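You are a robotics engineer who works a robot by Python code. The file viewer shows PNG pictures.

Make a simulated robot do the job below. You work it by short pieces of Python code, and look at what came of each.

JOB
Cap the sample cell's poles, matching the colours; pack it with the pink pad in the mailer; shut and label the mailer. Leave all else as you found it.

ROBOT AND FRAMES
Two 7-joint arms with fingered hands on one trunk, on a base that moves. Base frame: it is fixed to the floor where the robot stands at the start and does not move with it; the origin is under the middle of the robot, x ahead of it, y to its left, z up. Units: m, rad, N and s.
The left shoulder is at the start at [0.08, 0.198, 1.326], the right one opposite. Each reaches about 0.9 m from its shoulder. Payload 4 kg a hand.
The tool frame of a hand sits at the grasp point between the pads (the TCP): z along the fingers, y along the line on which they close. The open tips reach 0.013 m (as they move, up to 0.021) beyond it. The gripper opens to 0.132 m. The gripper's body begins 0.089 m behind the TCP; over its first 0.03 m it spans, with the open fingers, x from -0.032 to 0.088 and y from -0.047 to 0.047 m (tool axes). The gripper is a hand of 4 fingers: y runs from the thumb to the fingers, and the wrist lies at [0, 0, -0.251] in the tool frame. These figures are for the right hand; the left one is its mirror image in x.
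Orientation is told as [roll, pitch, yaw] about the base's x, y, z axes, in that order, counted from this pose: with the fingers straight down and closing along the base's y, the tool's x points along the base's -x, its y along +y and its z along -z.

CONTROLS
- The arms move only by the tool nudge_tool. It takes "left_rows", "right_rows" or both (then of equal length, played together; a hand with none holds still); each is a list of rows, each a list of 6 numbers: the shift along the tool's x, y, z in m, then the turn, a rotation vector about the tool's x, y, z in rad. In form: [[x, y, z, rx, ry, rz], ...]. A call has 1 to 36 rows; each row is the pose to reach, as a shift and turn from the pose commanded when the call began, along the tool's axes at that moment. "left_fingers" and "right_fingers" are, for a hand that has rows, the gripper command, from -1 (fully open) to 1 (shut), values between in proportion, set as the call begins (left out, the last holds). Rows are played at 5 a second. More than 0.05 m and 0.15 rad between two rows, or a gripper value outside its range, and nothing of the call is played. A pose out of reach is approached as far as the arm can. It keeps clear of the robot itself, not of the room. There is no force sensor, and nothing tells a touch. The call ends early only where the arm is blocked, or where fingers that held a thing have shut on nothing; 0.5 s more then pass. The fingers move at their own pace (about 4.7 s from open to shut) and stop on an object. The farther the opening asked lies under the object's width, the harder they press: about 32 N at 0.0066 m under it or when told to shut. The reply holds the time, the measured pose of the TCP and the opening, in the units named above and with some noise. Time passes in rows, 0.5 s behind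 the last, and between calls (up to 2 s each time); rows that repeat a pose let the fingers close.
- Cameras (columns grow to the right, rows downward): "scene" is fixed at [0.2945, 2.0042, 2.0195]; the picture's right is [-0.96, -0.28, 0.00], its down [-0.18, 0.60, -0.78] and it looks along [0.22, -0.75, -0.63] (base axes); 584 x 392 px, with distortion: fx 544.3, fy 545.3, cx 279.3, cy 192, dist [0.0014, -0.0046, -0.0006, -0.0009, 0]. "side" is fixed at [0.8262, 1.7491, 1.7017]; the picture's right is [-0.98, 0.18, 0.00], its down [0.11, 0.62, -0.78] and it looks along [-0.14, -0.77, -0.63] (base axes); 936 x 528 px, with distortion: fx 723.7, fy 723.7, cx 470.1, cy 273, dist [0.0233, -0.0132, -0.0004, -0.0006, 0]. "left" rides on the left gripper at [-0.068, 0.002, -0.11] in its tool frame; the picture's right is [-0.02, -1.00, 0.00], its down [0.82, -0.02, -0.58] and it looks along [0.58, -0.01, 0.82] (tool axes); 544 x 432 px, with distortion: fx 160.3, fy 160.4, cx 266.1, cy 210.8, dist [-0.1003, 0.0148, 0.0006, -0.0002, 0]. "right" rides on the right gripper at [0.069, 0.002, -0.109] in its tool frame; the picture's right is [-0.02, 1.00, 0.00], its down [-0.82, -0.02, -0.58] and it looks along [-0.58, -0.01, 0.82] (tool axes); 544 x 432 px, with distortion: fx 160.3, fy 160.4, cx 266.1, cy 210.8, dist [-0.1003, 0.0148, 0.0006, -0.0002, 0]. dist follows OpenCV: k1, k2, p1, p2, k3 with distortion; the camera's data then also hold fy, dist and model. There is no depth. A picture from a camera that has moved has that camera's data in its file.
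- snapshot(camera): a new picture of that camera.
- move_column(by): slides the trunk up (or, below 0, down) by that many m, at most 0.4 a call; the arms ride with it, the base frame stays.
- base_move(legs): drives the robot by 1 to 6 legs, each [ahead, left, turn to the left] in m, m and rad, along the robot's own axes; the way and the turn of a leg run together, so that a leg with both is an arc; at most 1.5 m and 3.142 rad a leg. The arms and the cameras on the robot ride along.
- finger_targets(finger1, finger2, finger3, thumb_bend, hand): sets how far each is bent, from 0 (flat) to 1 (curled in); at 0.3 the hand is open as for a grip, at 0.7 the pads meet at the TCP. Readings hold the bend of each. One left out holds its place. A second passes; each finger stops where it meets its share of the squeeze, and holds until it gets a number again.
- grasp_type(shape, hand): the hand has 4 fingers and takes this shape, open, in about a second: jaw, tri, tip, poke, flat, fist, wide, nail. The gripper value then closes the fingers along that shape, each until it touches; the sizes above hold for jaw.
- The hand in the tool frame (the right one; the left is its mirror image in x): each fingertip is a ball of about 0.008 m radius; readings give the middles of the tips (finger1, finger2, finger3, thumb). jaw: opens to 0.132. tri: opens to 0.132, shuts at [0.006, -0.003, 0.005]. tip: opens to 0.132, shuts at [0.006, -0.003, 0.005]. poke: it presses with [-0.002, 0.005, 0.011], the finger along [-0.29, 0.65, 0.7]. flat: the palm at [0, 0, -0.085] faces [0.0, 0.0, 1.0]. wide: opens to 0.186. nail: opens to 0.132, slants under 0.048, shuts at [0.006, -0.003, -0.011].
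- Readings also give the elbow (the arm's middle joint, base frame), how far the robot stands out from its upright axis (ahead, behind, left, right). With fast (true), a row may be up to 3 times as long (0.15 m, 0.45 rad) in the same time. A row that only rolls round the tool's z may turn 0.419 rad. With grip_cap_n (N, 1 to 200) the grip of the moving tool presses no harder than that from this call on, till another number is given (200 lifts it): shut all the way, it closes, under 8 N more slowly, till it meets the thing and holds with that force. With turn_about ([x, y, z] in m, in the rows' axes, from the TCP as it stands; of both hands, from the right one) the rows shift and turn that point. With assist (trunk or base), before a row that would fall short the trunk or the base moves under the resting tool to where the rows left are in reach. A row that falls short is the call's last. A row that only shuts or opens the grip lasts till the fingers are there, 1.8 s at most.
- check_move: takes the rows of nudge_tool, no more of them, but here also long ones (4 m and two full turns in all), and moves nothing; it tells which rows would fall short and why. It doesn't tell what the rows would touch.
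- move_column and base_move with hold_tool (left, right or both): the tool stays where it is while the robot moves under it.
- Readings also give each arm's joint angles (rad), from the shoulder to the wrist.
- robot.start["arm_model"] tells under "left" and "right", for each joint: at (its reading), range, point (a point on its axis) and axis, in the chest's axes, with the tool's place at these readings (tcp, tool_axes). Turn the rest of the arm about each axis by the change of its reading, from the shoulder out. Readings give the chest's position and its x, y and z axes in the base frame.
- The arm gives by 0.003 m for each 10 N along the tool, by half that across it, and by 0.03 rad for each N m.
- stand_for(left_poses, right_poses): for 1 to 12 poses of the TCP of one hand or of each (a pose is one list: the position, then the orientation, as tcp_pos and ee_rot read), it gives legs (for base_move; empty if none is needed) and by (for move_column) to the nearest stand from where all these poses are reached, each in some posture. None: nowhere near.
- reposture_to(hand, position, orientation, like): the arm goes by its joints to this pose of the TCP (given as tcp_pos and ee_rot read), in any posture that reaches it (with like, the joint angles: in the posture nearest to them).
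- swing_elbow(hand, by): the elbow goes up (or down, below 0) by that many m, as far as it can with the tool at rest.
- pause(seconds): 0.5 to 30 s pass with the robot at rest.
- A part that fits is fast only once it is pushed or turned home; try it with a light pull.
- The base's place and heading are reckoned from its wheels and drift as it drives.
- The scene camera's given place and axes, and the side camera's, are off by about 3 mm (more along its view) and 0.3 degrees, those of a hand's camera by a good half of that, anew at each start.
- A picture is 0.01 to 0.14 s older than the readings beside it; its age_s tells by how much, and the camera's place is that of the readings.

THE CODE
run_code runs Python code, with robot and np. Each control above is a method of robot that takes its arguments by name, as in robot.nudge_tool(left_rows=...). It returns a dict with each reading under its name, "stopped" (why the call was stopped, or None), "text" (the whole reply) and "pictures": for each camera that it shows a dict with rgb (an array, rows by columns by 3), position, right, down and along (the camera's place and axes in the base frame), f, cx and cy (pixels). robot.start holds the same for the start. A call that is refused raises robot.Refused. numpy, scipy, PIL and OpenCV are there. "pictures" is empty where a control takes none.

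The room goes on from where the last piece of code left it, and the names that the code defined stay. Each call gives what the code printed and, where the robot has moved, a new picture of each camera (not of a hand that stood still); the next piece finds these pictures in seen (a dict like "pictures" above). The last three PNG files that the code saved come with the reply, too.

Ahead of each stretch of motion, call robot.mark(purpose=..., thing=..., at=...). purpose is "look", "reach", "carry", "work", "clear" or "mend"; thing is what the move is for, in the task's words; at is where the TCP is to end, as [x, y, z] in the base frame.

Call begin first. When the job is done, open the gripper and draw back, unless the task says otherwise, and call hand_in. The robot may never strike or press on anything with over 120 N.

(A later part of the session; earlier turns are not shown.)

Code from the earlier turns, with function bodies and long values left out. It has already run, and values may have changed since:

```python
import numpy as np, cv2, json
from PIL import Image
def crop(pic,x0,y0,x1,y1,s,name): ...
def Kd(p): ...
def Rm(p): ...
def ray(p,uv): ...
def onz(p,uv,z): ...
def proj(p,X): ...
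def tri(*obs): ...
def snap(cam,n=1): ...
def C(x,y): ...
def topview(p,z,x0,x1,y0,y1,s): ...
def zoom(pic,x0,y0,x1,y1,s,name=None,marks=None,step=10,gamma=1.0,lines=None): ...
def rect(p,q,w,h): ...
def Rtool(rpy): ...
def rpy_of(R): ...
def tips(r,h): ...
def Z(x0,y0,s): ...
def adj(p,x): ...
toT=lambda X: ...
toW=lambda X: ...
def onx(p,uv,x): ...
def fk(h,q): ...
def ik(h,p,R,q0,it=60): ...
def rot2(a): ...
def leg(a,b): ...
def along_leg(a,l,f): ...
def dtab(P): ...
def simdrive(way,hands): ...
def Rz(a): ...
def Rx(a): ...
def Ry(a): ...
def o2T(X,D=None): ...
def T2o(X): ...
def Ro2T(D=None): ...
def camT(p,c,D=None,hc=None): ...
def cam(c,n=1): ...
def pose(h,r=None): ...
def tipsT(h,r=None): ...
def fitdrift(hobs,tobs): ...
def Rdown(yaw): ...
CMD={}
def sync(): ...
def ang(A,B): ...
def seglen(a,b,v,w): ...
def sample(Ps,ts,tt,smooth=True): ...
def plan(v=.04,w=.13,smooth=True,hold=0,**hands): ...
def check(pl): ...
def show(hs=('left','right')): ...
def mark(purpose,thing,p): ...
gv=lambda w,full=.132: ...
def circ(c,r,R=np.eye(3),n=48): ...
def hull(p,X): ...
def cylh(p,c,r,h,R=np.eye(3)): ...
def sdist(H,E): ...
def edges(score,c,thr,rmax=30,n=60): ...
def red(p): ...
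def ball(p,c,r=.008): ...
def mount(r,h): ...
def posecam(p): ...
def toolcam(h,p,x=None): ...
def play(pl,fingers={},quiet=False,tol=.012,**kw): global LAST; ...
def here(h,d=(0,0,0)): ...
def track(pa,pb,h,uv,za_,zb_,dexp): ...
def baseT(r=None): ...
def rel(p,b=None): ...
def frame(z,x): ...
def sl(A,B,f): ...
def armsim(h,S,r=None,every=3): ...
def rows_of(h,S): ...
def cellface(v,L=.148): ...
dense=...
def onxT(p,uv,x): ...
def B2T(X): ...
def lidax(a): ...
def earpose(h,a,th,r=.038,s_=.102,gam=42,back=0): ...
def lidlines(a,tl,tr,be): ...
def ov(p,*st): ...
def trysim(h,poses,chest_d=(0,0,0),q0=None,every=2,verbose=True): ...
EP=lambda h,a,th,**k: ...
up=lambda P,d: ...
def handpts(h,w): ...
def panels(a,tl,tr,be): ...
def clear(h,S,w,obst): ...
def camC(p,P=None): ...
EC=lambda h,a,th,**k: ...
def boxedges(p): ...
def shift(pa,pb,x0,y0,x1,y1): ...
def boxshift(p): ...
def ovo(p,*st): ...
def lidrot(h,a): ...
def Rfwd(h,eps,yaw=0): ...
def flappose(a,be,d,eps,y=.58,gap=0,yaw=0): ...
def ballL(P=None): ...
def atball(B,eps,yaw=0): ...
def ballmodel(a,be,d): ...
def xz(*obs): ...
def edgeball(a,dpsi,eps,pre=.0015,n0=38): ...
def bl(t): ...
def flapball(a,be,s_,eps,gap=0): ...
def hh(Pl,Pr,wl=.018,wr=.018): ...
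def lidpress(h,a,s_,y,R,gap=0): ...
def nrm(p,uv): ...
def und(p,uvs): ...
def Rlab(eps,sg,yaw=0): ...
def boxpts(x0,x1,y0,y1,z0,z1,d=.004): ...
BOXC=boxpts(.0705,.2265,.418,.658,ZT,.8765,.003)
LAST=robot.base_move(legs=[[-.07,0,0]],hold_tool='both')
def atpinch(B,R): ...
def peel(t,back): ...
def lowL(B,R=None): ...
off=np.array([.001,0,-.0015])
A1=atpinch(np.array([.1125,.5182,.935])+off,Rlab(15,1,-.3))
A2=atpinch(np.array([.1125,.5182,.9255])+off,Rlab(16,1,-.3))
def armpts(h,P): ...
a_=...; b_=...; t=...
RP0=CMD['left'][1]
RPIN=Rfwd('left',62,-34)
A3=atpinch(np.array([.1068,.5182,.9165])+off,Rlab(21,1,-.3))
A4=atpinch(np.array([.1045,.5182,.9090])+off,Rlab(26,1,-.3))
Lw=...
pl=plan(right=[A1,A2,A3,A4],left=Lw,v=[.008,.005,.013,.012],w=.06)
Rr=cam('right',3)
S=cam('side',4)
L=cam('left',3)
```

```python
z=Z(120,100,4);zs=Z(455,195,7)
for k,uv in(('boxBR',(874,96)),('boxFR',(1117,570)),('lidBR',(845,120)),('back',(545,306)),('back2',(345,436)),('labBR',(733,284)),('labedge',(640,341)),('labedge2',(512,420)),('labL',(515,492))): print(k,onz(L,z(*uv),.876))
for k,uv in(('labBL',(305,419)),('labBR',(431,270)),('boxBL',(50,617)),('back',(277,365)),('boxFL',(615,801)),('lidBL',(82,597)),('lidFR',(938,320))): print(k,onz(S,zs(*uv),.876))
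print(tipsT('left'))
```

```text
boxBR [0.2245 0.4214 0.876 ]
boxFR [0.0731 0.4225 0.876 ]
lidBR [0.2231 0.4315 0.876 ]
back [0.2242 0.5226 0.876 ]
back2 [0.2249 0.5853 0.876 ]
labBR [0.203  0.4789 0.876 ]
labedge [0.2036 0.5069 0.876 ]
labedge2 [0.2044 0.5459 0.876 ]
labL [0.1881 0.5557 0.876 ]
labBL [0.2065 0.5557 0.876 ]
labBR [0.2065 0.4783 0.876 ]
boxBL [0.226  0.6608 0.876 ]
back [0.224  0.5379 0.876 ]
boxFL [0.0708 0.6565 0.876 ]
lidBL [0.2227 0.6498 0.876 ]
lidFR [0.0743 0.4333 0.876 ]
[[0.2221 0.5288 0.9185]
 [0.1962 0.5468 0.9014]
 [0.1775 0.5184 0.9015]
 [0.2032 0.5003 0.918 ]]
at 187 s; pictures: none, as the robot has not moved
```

```python
PIN=lowL([.187,.527,.8795])
print(hh(PIN,CMD['right'],.018,.01))
mark('work','label: press its far end on',PIN[0])
pr,Rr_=CMD['right']
play({'left':[lowL([.1873,.528,.891]),lowL([.187,.527,.885]),lowL([.187,.527,.8815]),PIN,PIN],'right':[(pr+np.array([.0006,0,0])*f,Rr_) for f in(.2,.6,1,1,1)]})
print(tipsT('left'))
Sa=cam('side',3);Ra=cam('right',2)
pr,Rr_=CMD['right']
Sq=[(pr+d,Rr_) for d in np.array([[0,0,.001],[-.001,0,.002],[-.005,0,.002],[-.012,0,.001],[-.021,0,-.001],[-.032,0,-.001],[-.045,-.004,.002]])]
print(clear('right',Sq,.009,BOXC))
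mark('clear','label',Sq[-1][0])
play({'right':Sq},fingers={'right':gv(.008,.186)})
Rr=cam('right',3);S=cam('side',4);L=cam('left',3)
Image.fromarray(np.hstack([zoom(p,180,80,340,270,4,step=20) for p in(Ra,Rr)])).save('c.png')
Image.fromarray(np.vstack([zoom(p,475,205,625,285,7) for p in(Sa,S)])).save('a.png');zoom(L,120,100,420,340,4,'b.png',step=20);
```

```text
0.013405969209694767
left t 188.4 p [0.1973 0.5219 0.8979] err mm [-0.9  2.4  5.5] rot err [-0.002 -0.008 -0.002] w 0.0181 q [-0.237, 0.691, 0.651, 0.494, 0.656, -1.634, 1.712] elbow [-0.2002  0.6597  1.0753]
right t 188.4 p [0.1008 0.5199 0.9104] err mm [-0.8  1.6  0.7] rot err [-0.004 -0.002  0.003] w 0.0001 q [-0.504, -0.188, 0.833, 1.342, -0.229, -1.166, 0.869] elbow [-0.3857  0.3815  0.931 ]
[[0.2215 0.5255 0.9024]
 [0.1957 0.5436 0.8851]
 [0.1769 0.5152 0.8852]
 [0.2025 0.4971 0.9018]]
[ 4  5  5  5  9 11 18]
right t 191.1 p [0.0543 0.5146 0.9132] err mm [-2.3  0.4  1.5] rot err [-0.002 -0.004  0.004] w 0.0072 q [-0.557, -0.346, 0.878, 1.487, -0.243, -1.23, 0.918] elbow [-0.4174  0.366   0.924 ]
at 191 s; pictures: scene, right, left, side, c.png, a.png, b.png
```

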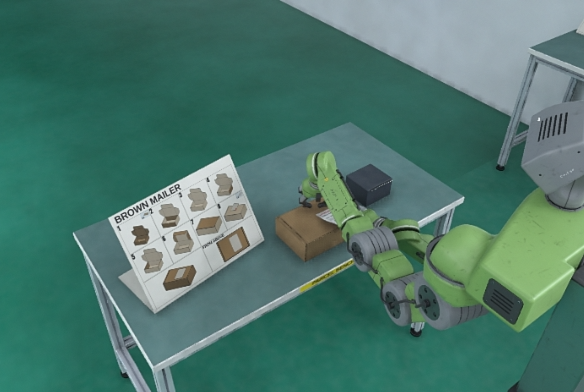

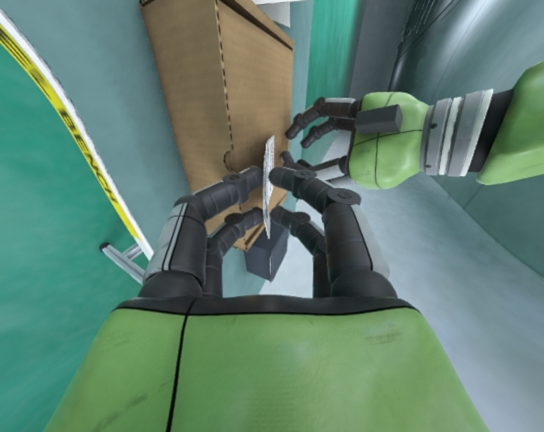

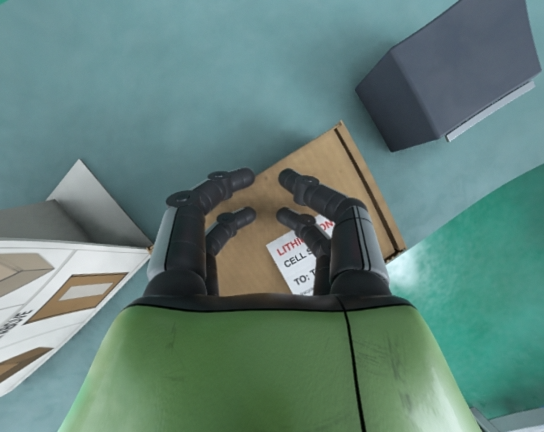

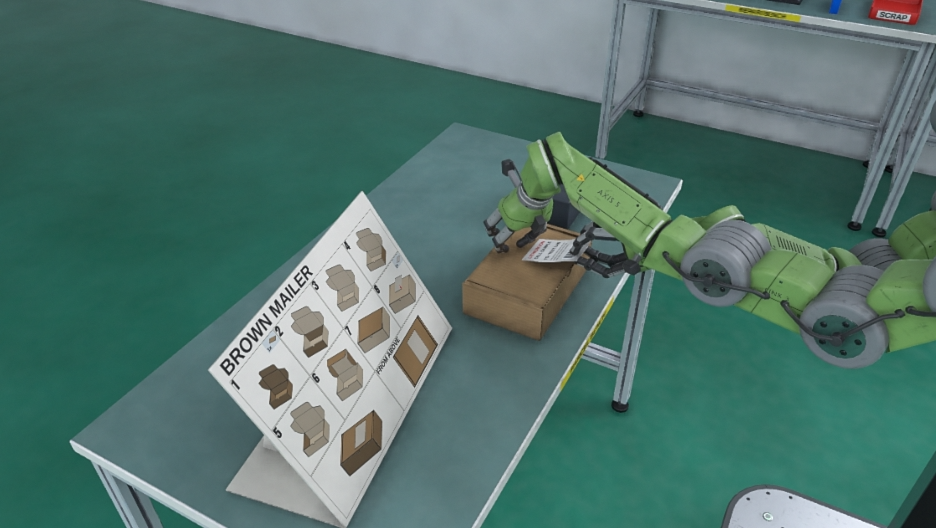

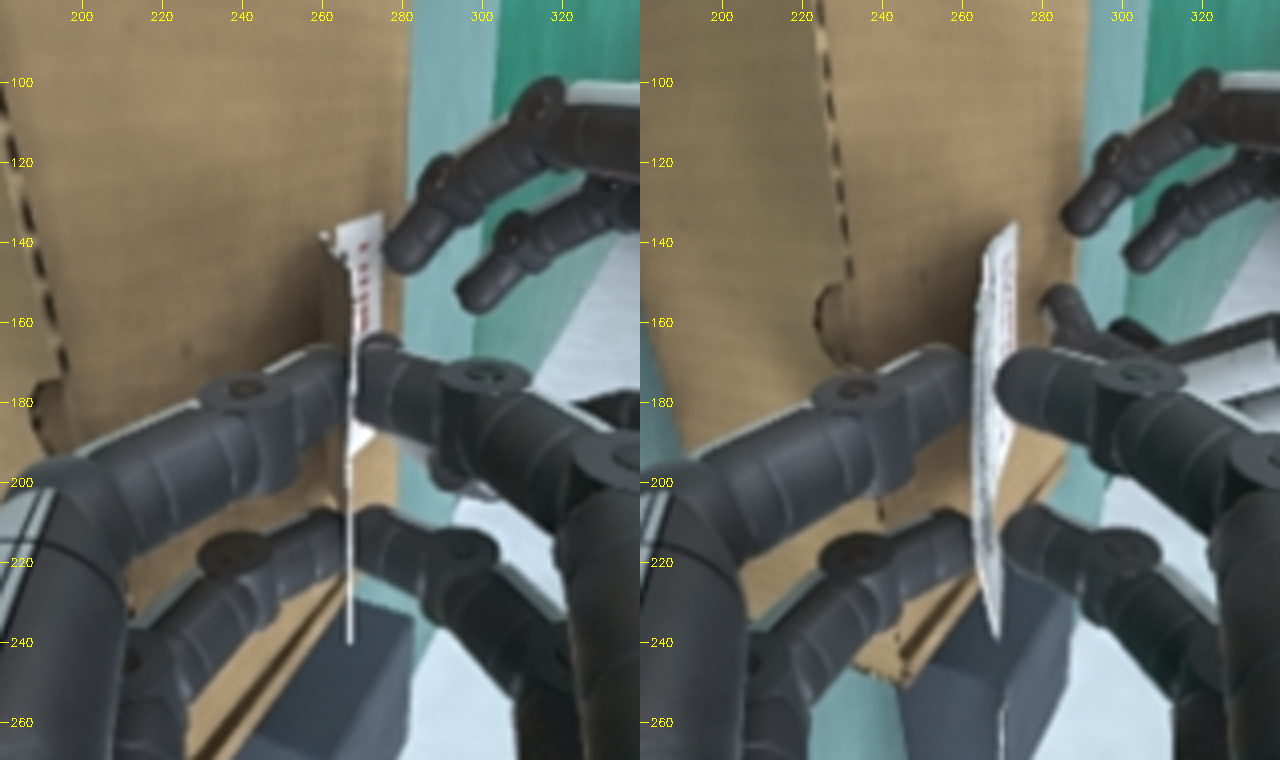

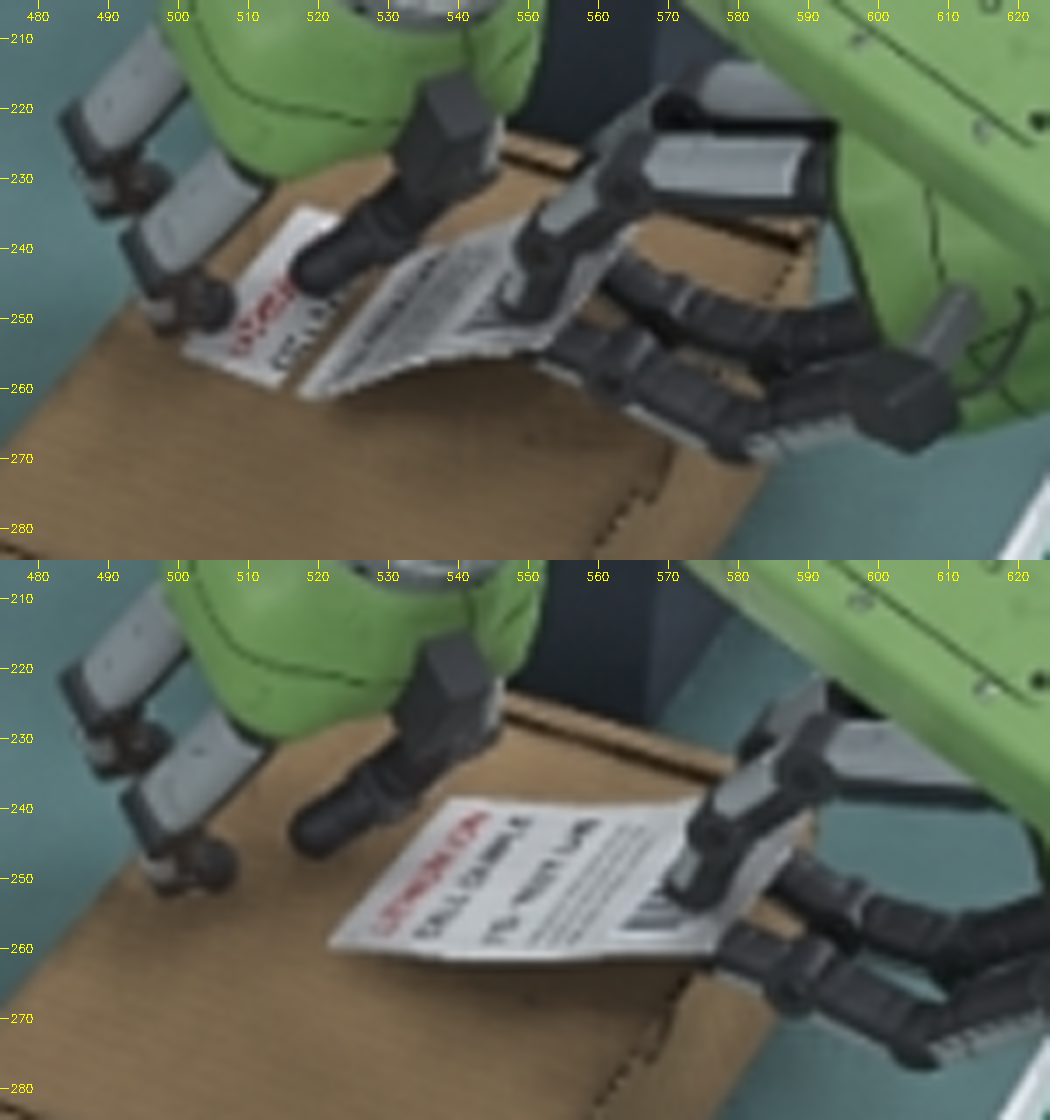

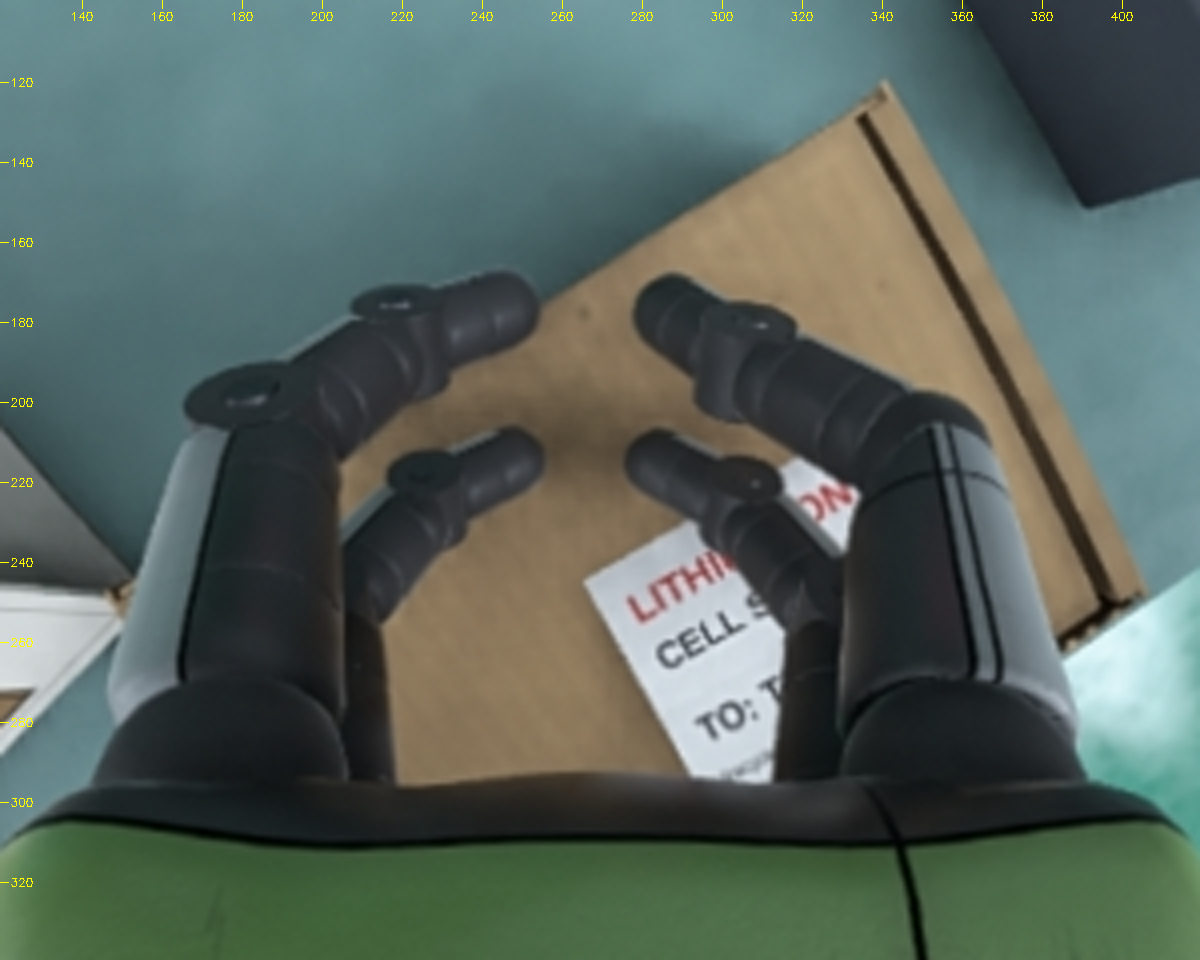

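```python
r=robot.snapshot(camera='right');print(r['text'])
print(LAST['text'])
Rr=cam('right',8);S=cam('side',8)
zoom(Rr,230,115,310,250,9,'c.png',step=10,gamma=.7);zoom(S,485,225,605,280,11,'a.png',gamma=.8);zoom(Sa,485,225,605,280,11,'b.png',gamma=.8);
```

```text
taken
time: 191.1
left_tcp_pos: [0.562, 0.7152, 0.8975]
left_ee_rot: [0.005, -0.497, -1.327]
left_gripper_width: 0.0182
left_shape: wide
left_bend: [0.64, 0.65, 0.65, 0.65]
left_fingertips: [[-0.0179, 0.0166, 0.0046], [0.018, 0.017, 0.0048], [0.0176, -0.017, 0.0049], [-0.0179, -0.0176, 0.0052]]
left_joint angles: [-0.237, 0.693, 0.648, 0.494, 0.653, -1.63, 1.71]
left_elbow: [0.3576, 1.0832, 1.0753]
right_tcp_pos: [0.4507, 0.8055, 0.9132]
right_ee_rot: [1.121, -0.002, -2.301]
right_gripper_width: 0.0072
right_shape: wide
right_bend: [0.69, 0.69, 0.71, 0.68]
right_fingertips: [[0.0182, 0.0098, 0.0046], [-0.0178, 0.0106, 0.0054], [-0.0179, -0.0083, 0.003], [0.0175, -0.0083, 0.0039]]
right_joint angles: [-0.557, -0.346, 0.878, 1.487, -0.243, -1.23, 0.918]
right_elbow: [-0.0001, 1.0089, 0.924]
right joints allow a turn about the tool's z of: [2.094, -3.84]
trunk travel left (down, up): [-0.618, 0.222]
robot x, y, heading: [0.0089, 1.2172, -0.729]
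stands out: [0.791, 0.275, 0.279, 0.307]
chest position: [0.0123, 1.2191, 1.209]
chest axes: [[0.7432, -0.6691, -0.0016], [0.6691, 0.7432, 0.0002], [0.001, -0.0012, 1.0]]
at 191 s; pictures: c.png, a.png, b.png
```

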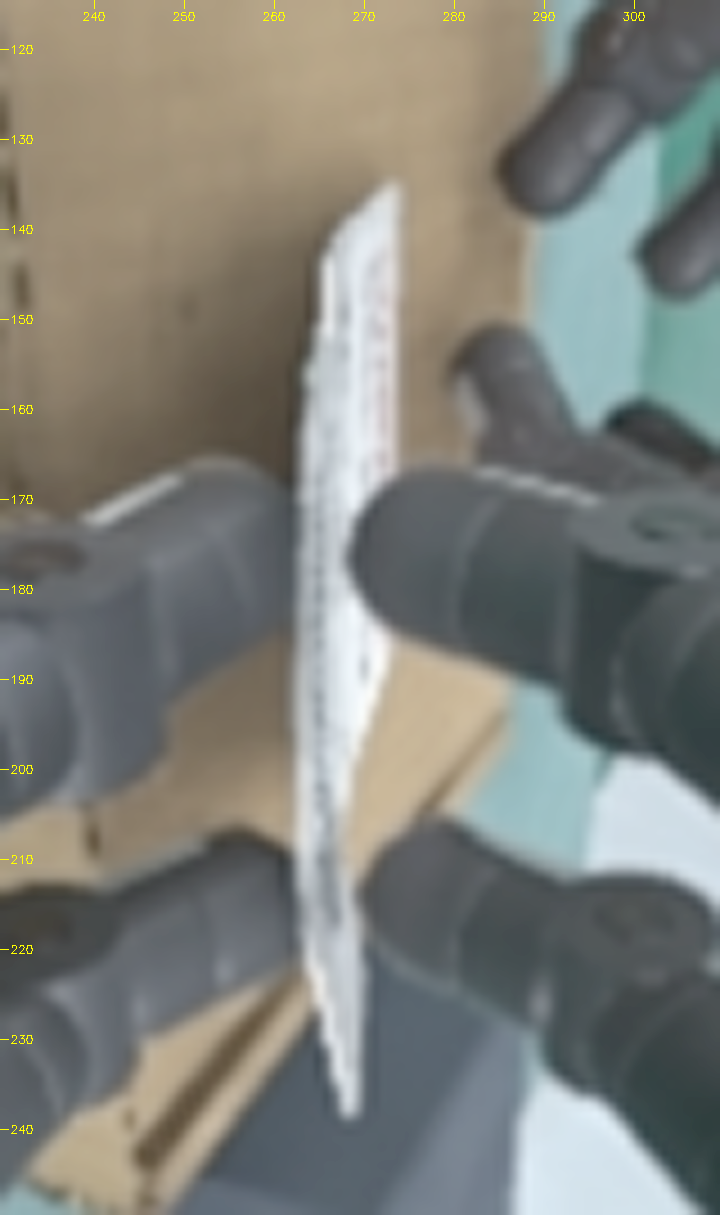

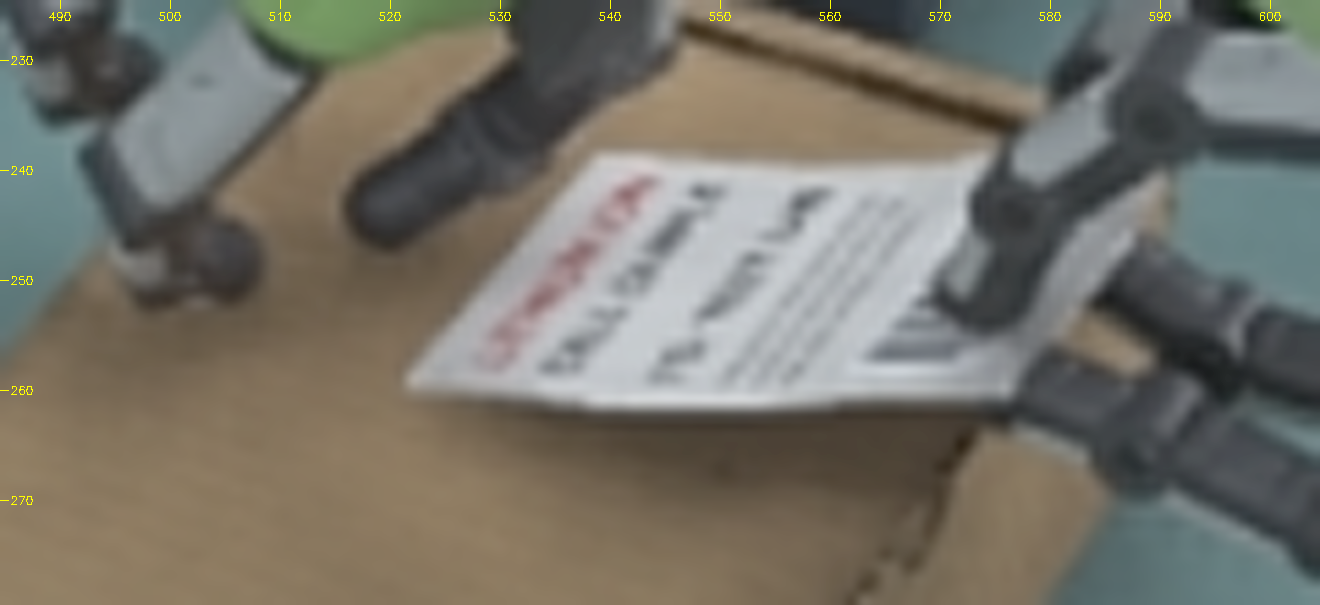

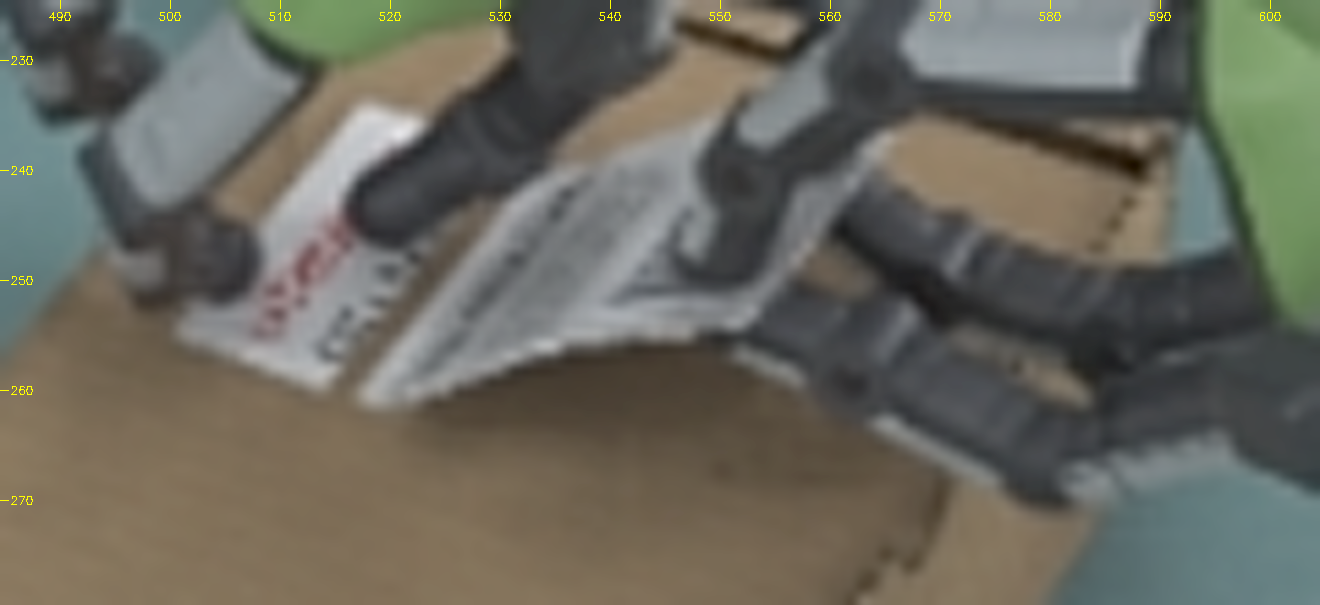

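```python
def opened(A,w,keep=.003):
    p,R=A;return p+R[:,1]*(w/2-keep),R
for e,yw,ro in((62,-34,0),(66,-30,0),(68,-34,0),(60,-40,-25),(56,-45,-45)):
    R=Rfwd('left',e,yw)@Rz(np.radians(ro))
    t=np.array([[x,y,.005] for x in(-.018,.018) for y in(-.017,.017)])@R.T
    lo=t[t[:,2]<t[:,2].min()+.001].mean(0)
    for yy in(.527,.518):
        P=(np.array([.187,yy,.885])-lo,R)
        print(e,yw,ro,yy,[round(float(hh(P,opened(A4,w),.018,w)),4) for w in(.008,.016,.022,.03)],'j4',trysim('left',[P],verbose=False)[-1][3].round(2),'arms',round(np.linalg.norm(armpts('left',P)[:,None]-armpts('right',opened(A4,.022))[None],axis=2).min(),3))
print(clear('right',[opened(A4,w) for w in(.008,.016,.022,.03)],[.008,.016,.022,.03],BOXC))
print(robot.start.keys())
```

```text
62 -34 0 0.527 [0.015, 0.0106, 0.0059, -0.0] j4 0.48 arms 0.136
62 -34 0 0.518 [0.0157, 0.0113, 0.0062, 0.0001] j4 0.47 arms 0.131
66 -30 0 0.527 [0.0193, 0.0156, 0.0119, 0.006] j4 0.39 arms 0.136
66 -30 0 0.518 [0.0208, 0.0163, 0.0113, 0.0052] j4 0.38 arms 0.133
68 -34 0 0.527 [0.0186, 0.0147, 0.0128, 0.0072] j4 0.34 arms 0.144
68 -34 0 0.518 [0.0197, 0.0159, 0.012, 0.0059] j4 0.33 arms 0.141
60 -40 -25 0.527 [0.0183, 0.0139, 0.0108, 0.0071] j4 0.44 arms 0.139
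60 -40 -25 0.518 [0.0155, 0.0108, 0.0074, 0.0032] j4 0.43 arms 0.135
56 -45 -45 0.527 [0.0213, 0.0172, 0.0143, 0.0109] j4 0.43 arms 0.151
56 -45 -45 0.518 [0.0177, 0.0132, 0.01, 0.0061] j4 0.42 arms 0.146
[4 5 6 7]
dict_keys(['stopped', 'text', 'time', 'left_tcp_pos', 'left_ee_rot', 'left_gripper_width', 'left_shape', 'left_bend', 'left_fingertips', 'left_joint angles', 'left_elbow', 'right_tcp_pos', 'right_ee_rot', 'right_gripper_width', 'right_shape', 'right_bend', 'right_fingertips', 'right_joint angles', 'right_elbow', 'trunk travel left (down, up)', 'robot x, y, heading', 'stands out', 'chest position', 'chest axes', 'pictures', 'arm_model'])
at 191 s; pictures: none, as the robot has not moved
```

```python
RP0=CMD['left'][1];RPIN=Rfwd('left',65,-31)
off=np.array([.001,.0012,-.0015])
A0=atpinch(np.array([.064,.516,.932])+off,Rlab(17,1,-.3))
A1=atpinch(np.array([.1125,.5182,.934])+off,Rlab(15,1,-.3))
mark('mend','label: lay it on its spot again',A1[0])
pl=plan(right=[CMD['right'],A0,A1],left=[lowL([.187,.53,.903],RP0),lowL([.187,.565,.921],sl(RP0,RPIN,.5)),lowL([.187,.59,.925])],v=[.008,.01,.016],w=.06)
print(len(pl['right']),clear('right',pl['right'],.0,BOXC),[round(float(hh(a,b,.018,0)),3) for a,b in zip(pl['left'],pl['right'])])
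assert 'every row' in check(pl)['text']
play(pl,fingers={'right':1},grip_cap_n=8)
Rr=cam('right',3);S=cam('side',4);L=cam('left',3)
zoom(Rr,120,0,340,300,4,'c.png',step=20);zoom(S,455,195,625,345,7,'a.png');zoom(L,200,100,460,320,5,'b.png',step=20);
```

```text
10 [21 21 21 23 30 36 36 31 26 18] [0.056, 0.06, 0.064, 0.066, 0.066, 0.064, 0.063, 0.056, 0.042, 0.028]
check 10 every row is in reach
left fingertips at the last pose, as now bent (base frame): [[0.626, 0.749, 0.942], [0.615, 0.78, 0.926], [0.584, 0.77, 0.926], [0.593, 0.739, 0.942]]
right fingertips at the last pose, as now bent (base frame): [[0.511, 0.784, 0.944], [0.487, 0.756, 0.944], [0.483, 0.76, 0.925], [0.508, 0.787, 0.925]]
right t 194.6 p [0.1085 0.5212 0.9349] err mm [-0.2  1.8  1.1] rot err [-0.002 -0.003  0.002] w 0.0024 q [-0.522, -0.223, 0.808, 1.36, -0.475, -0.948, 0.941] elbow [-0.3966  0.374   0.9201]
left t 194.6 p [0.1989 0.5837 0.9386] err mm [-0.3  1.1  1.5] rot err [-0.001 -0.004  0.002] w 0.0178 q [-0.15, 0.716, 0.73, 0.485, 0.74, -1.836, 1.789] elbow [-0.1928  0.6813  1.0934]
at 195 s; pictures: scene, right, left, side, c.png, a.png, b.png
```

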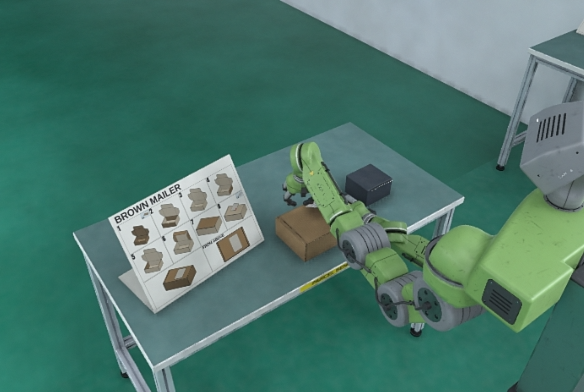

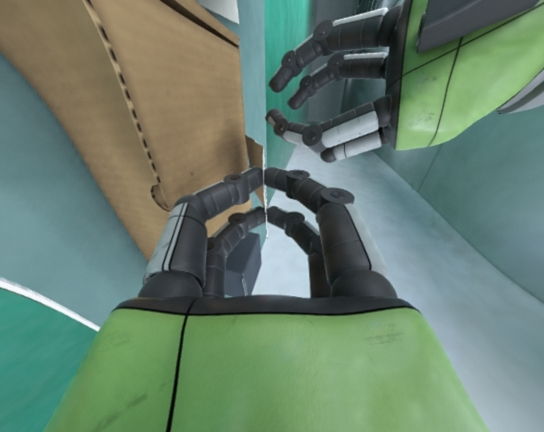

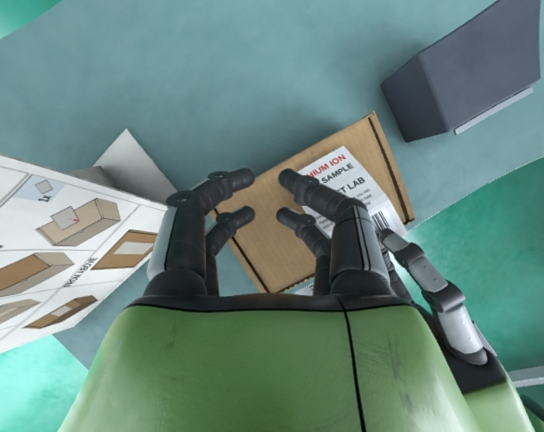

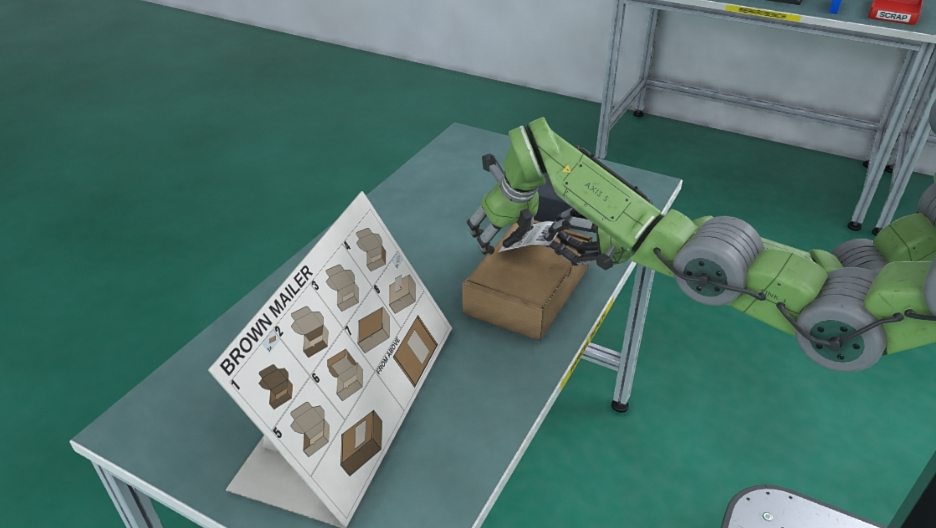

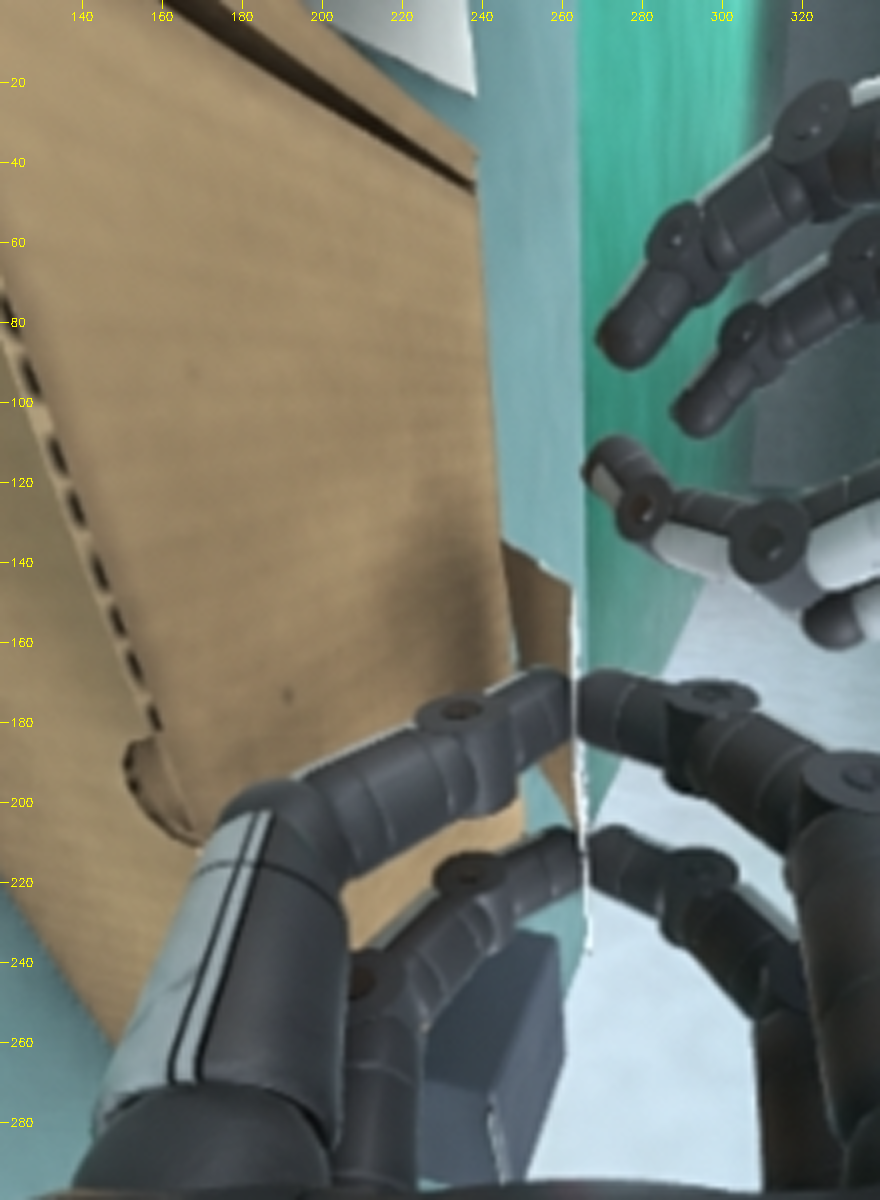

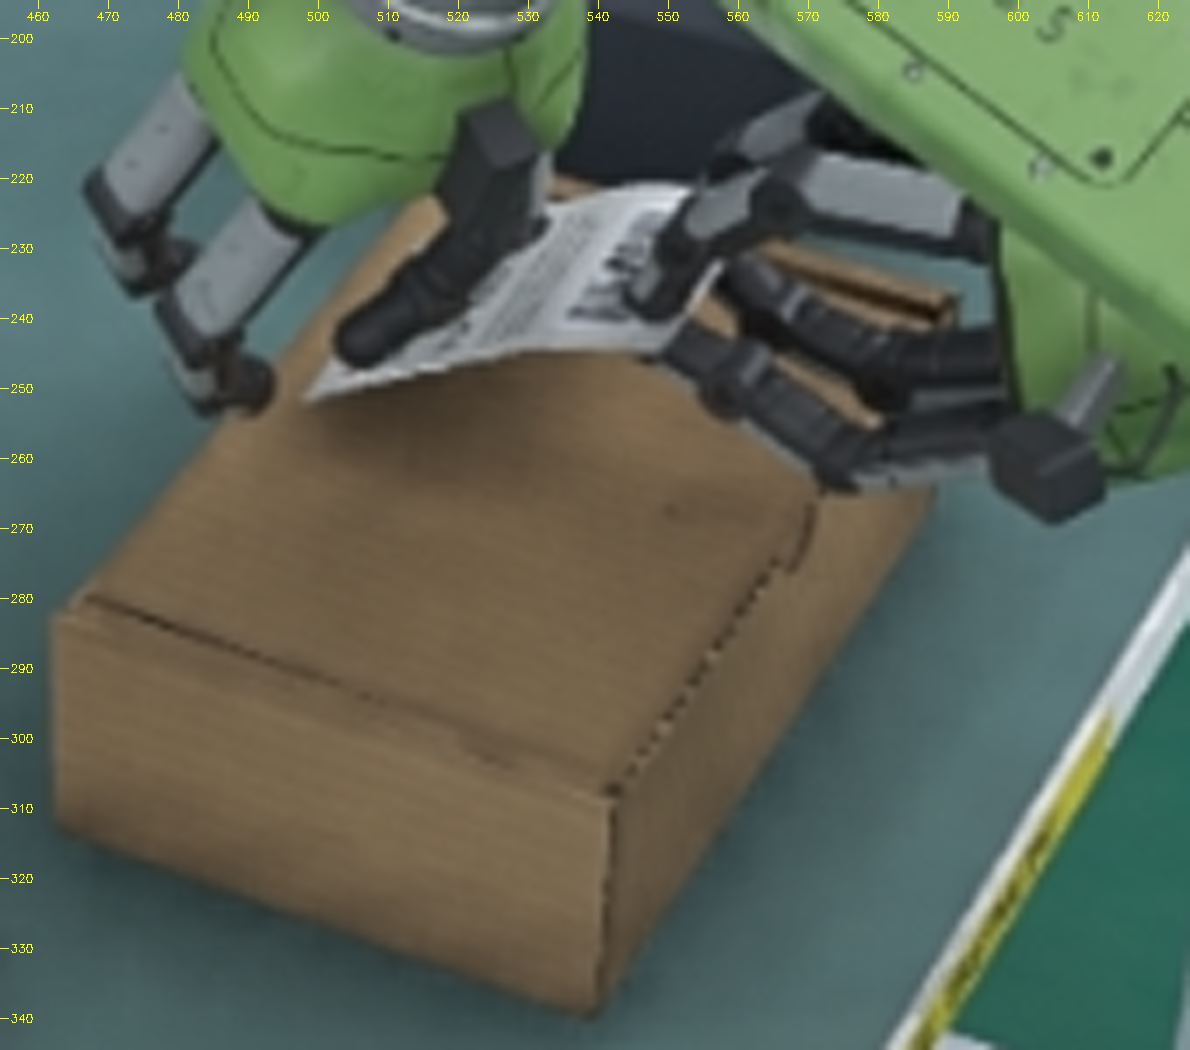

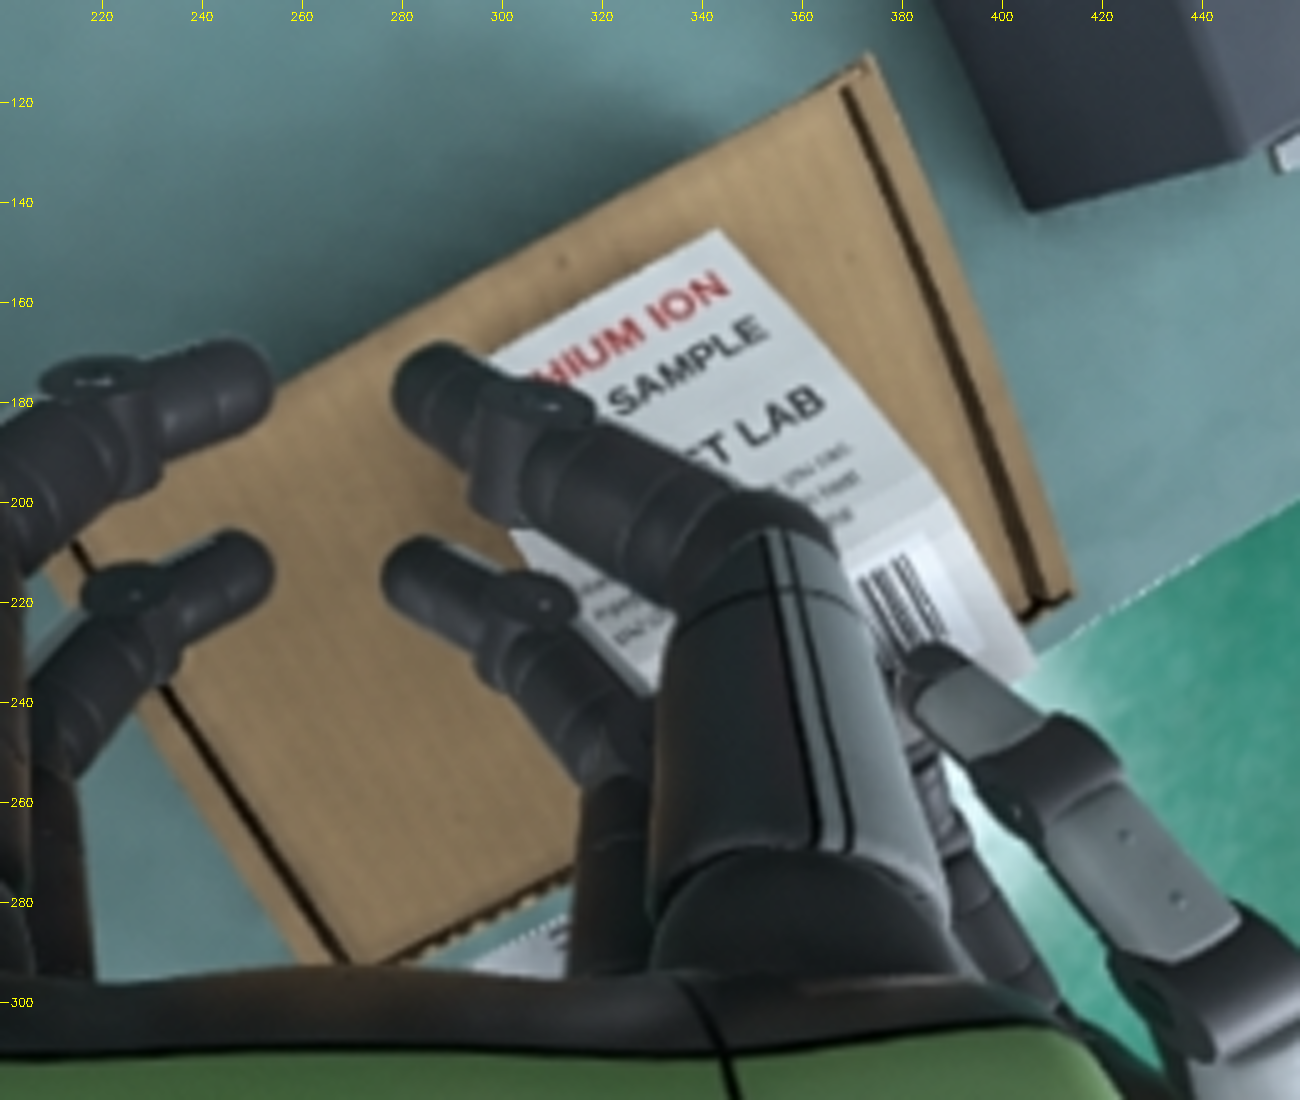

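```python
z=Z(200,100,5);zs=Z(455,195,7);zr=Z(120,0,4)
print('BL',tri((S,zs(298,402)),(Rr,zr(500,538))))
for k,uv,zz in(('boxBR',(871,52),.876),('back',(290,380),.876),('BR',(718,227),.884),('edge',(490,355),.884),('FR',(1038,670),.935)): print(k,onz(L,z(*uv),zz))
print(LAST['right_fingertips'])
off=np.array([0,.0008,-.001])
A2=atpinch(np.array([.1115,.5182,.9262])+off,Rlab(16,1,-.3))
A3=atpinch(np.array([.1062,.5182,.9168])+off,Rlab(21,1,-.3))
A4=atpinch(np.array([.1045,.5182,.9085])+off,Rlab(26,1,-.3))
Lw=[lowL([.187,.585,.924]),lowL([.188,.553,.914]),lowL([.188,.526,.899])]
pl=plan(right=[A2,A3,A4],left=Lw,v=[.005,.013,.012],w=.06)
print(len(pl['right']),clear('right',pl['right'],.0,BOXC),[round(float(hh(a,b,.018,0)),3) for a,b in zip(pl['left'],pl['right'])])
assert 'every row' in check(pl)['text']
mark('carry','label',A4[0])
play(pl)
Rr=cam('right',3);S=cam('side',4);L=cam('left',3)
zoom(Rr,140,20,360,300,4,'c.png',step=20);zoom(S,455,195,625,345,7,'a.png');zoom(L,120,100,420,340,4,'b.png',step=20);
```

```text
BL (array([0.2089, 0.5552, 0.8815]), [0.0008193124094310609, 0.0008193124094310903])
boxBR [0.224  0.4204 0.876 ]
back [0.2229 0.5797 0.876 ]
BR [0.2054 0.4783 0.884 ]
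edge [0.2053 0.5378 0.884 ]
FR [0.1063 0.4822 0.935 ]
[[0.0184, 0.0036, 0.0037], [-0.0181, 0.0049, 0.0035], [-0.0182, -0.0061, 0.0035], [0.0195, -0.0084, 0.0043]]
7 [14 13 13 13 10  8  6] [0.03, 0.03, 0.029, 0.031, 0.032, 0.03, 0.028]
check 7 every row is in reach
left fingertips at the last pose, as now bent (base frame): [[0.584, 0.701, 0.916], [0.575, 0.732, 0.899], [0.542, 0.722, 0.9], [0.551, 0.691, 0.916]]
right fingertips at the last pose, as now bent (base frame): [[0.503, 0.79, 0.913], [0.48, 0.763, 0.914], [0.476, 0.766, 0.904], [0.5, 0.794, 0.902]]
right t 196.6 p [0.0987 0.5205 0.9108] err mm [-1.3  1.5  1.1] rot err [ 0.002 -0.004  0.002] w 0.0024 q [-0.511, -0.223, 0.89, 1.314, -0.237, -1.161, 0.883] elbow [-0.3913  0.3785  0.9338]
left t 196.6 p [0.1995 0.5196 0.912 ] err mm [-0.7  0.9  0.9] rot err [ 0.001 -0.002  0.   ] w 0.0178 q [-0.257, 0.78, 0.62, 0.445, 0.637, -1.702, 1.815] elbow [-0.1898  0.6527  1.0958]
at 197 s; pictures: scene, right, left, side, c.png, a.png, b.png
```

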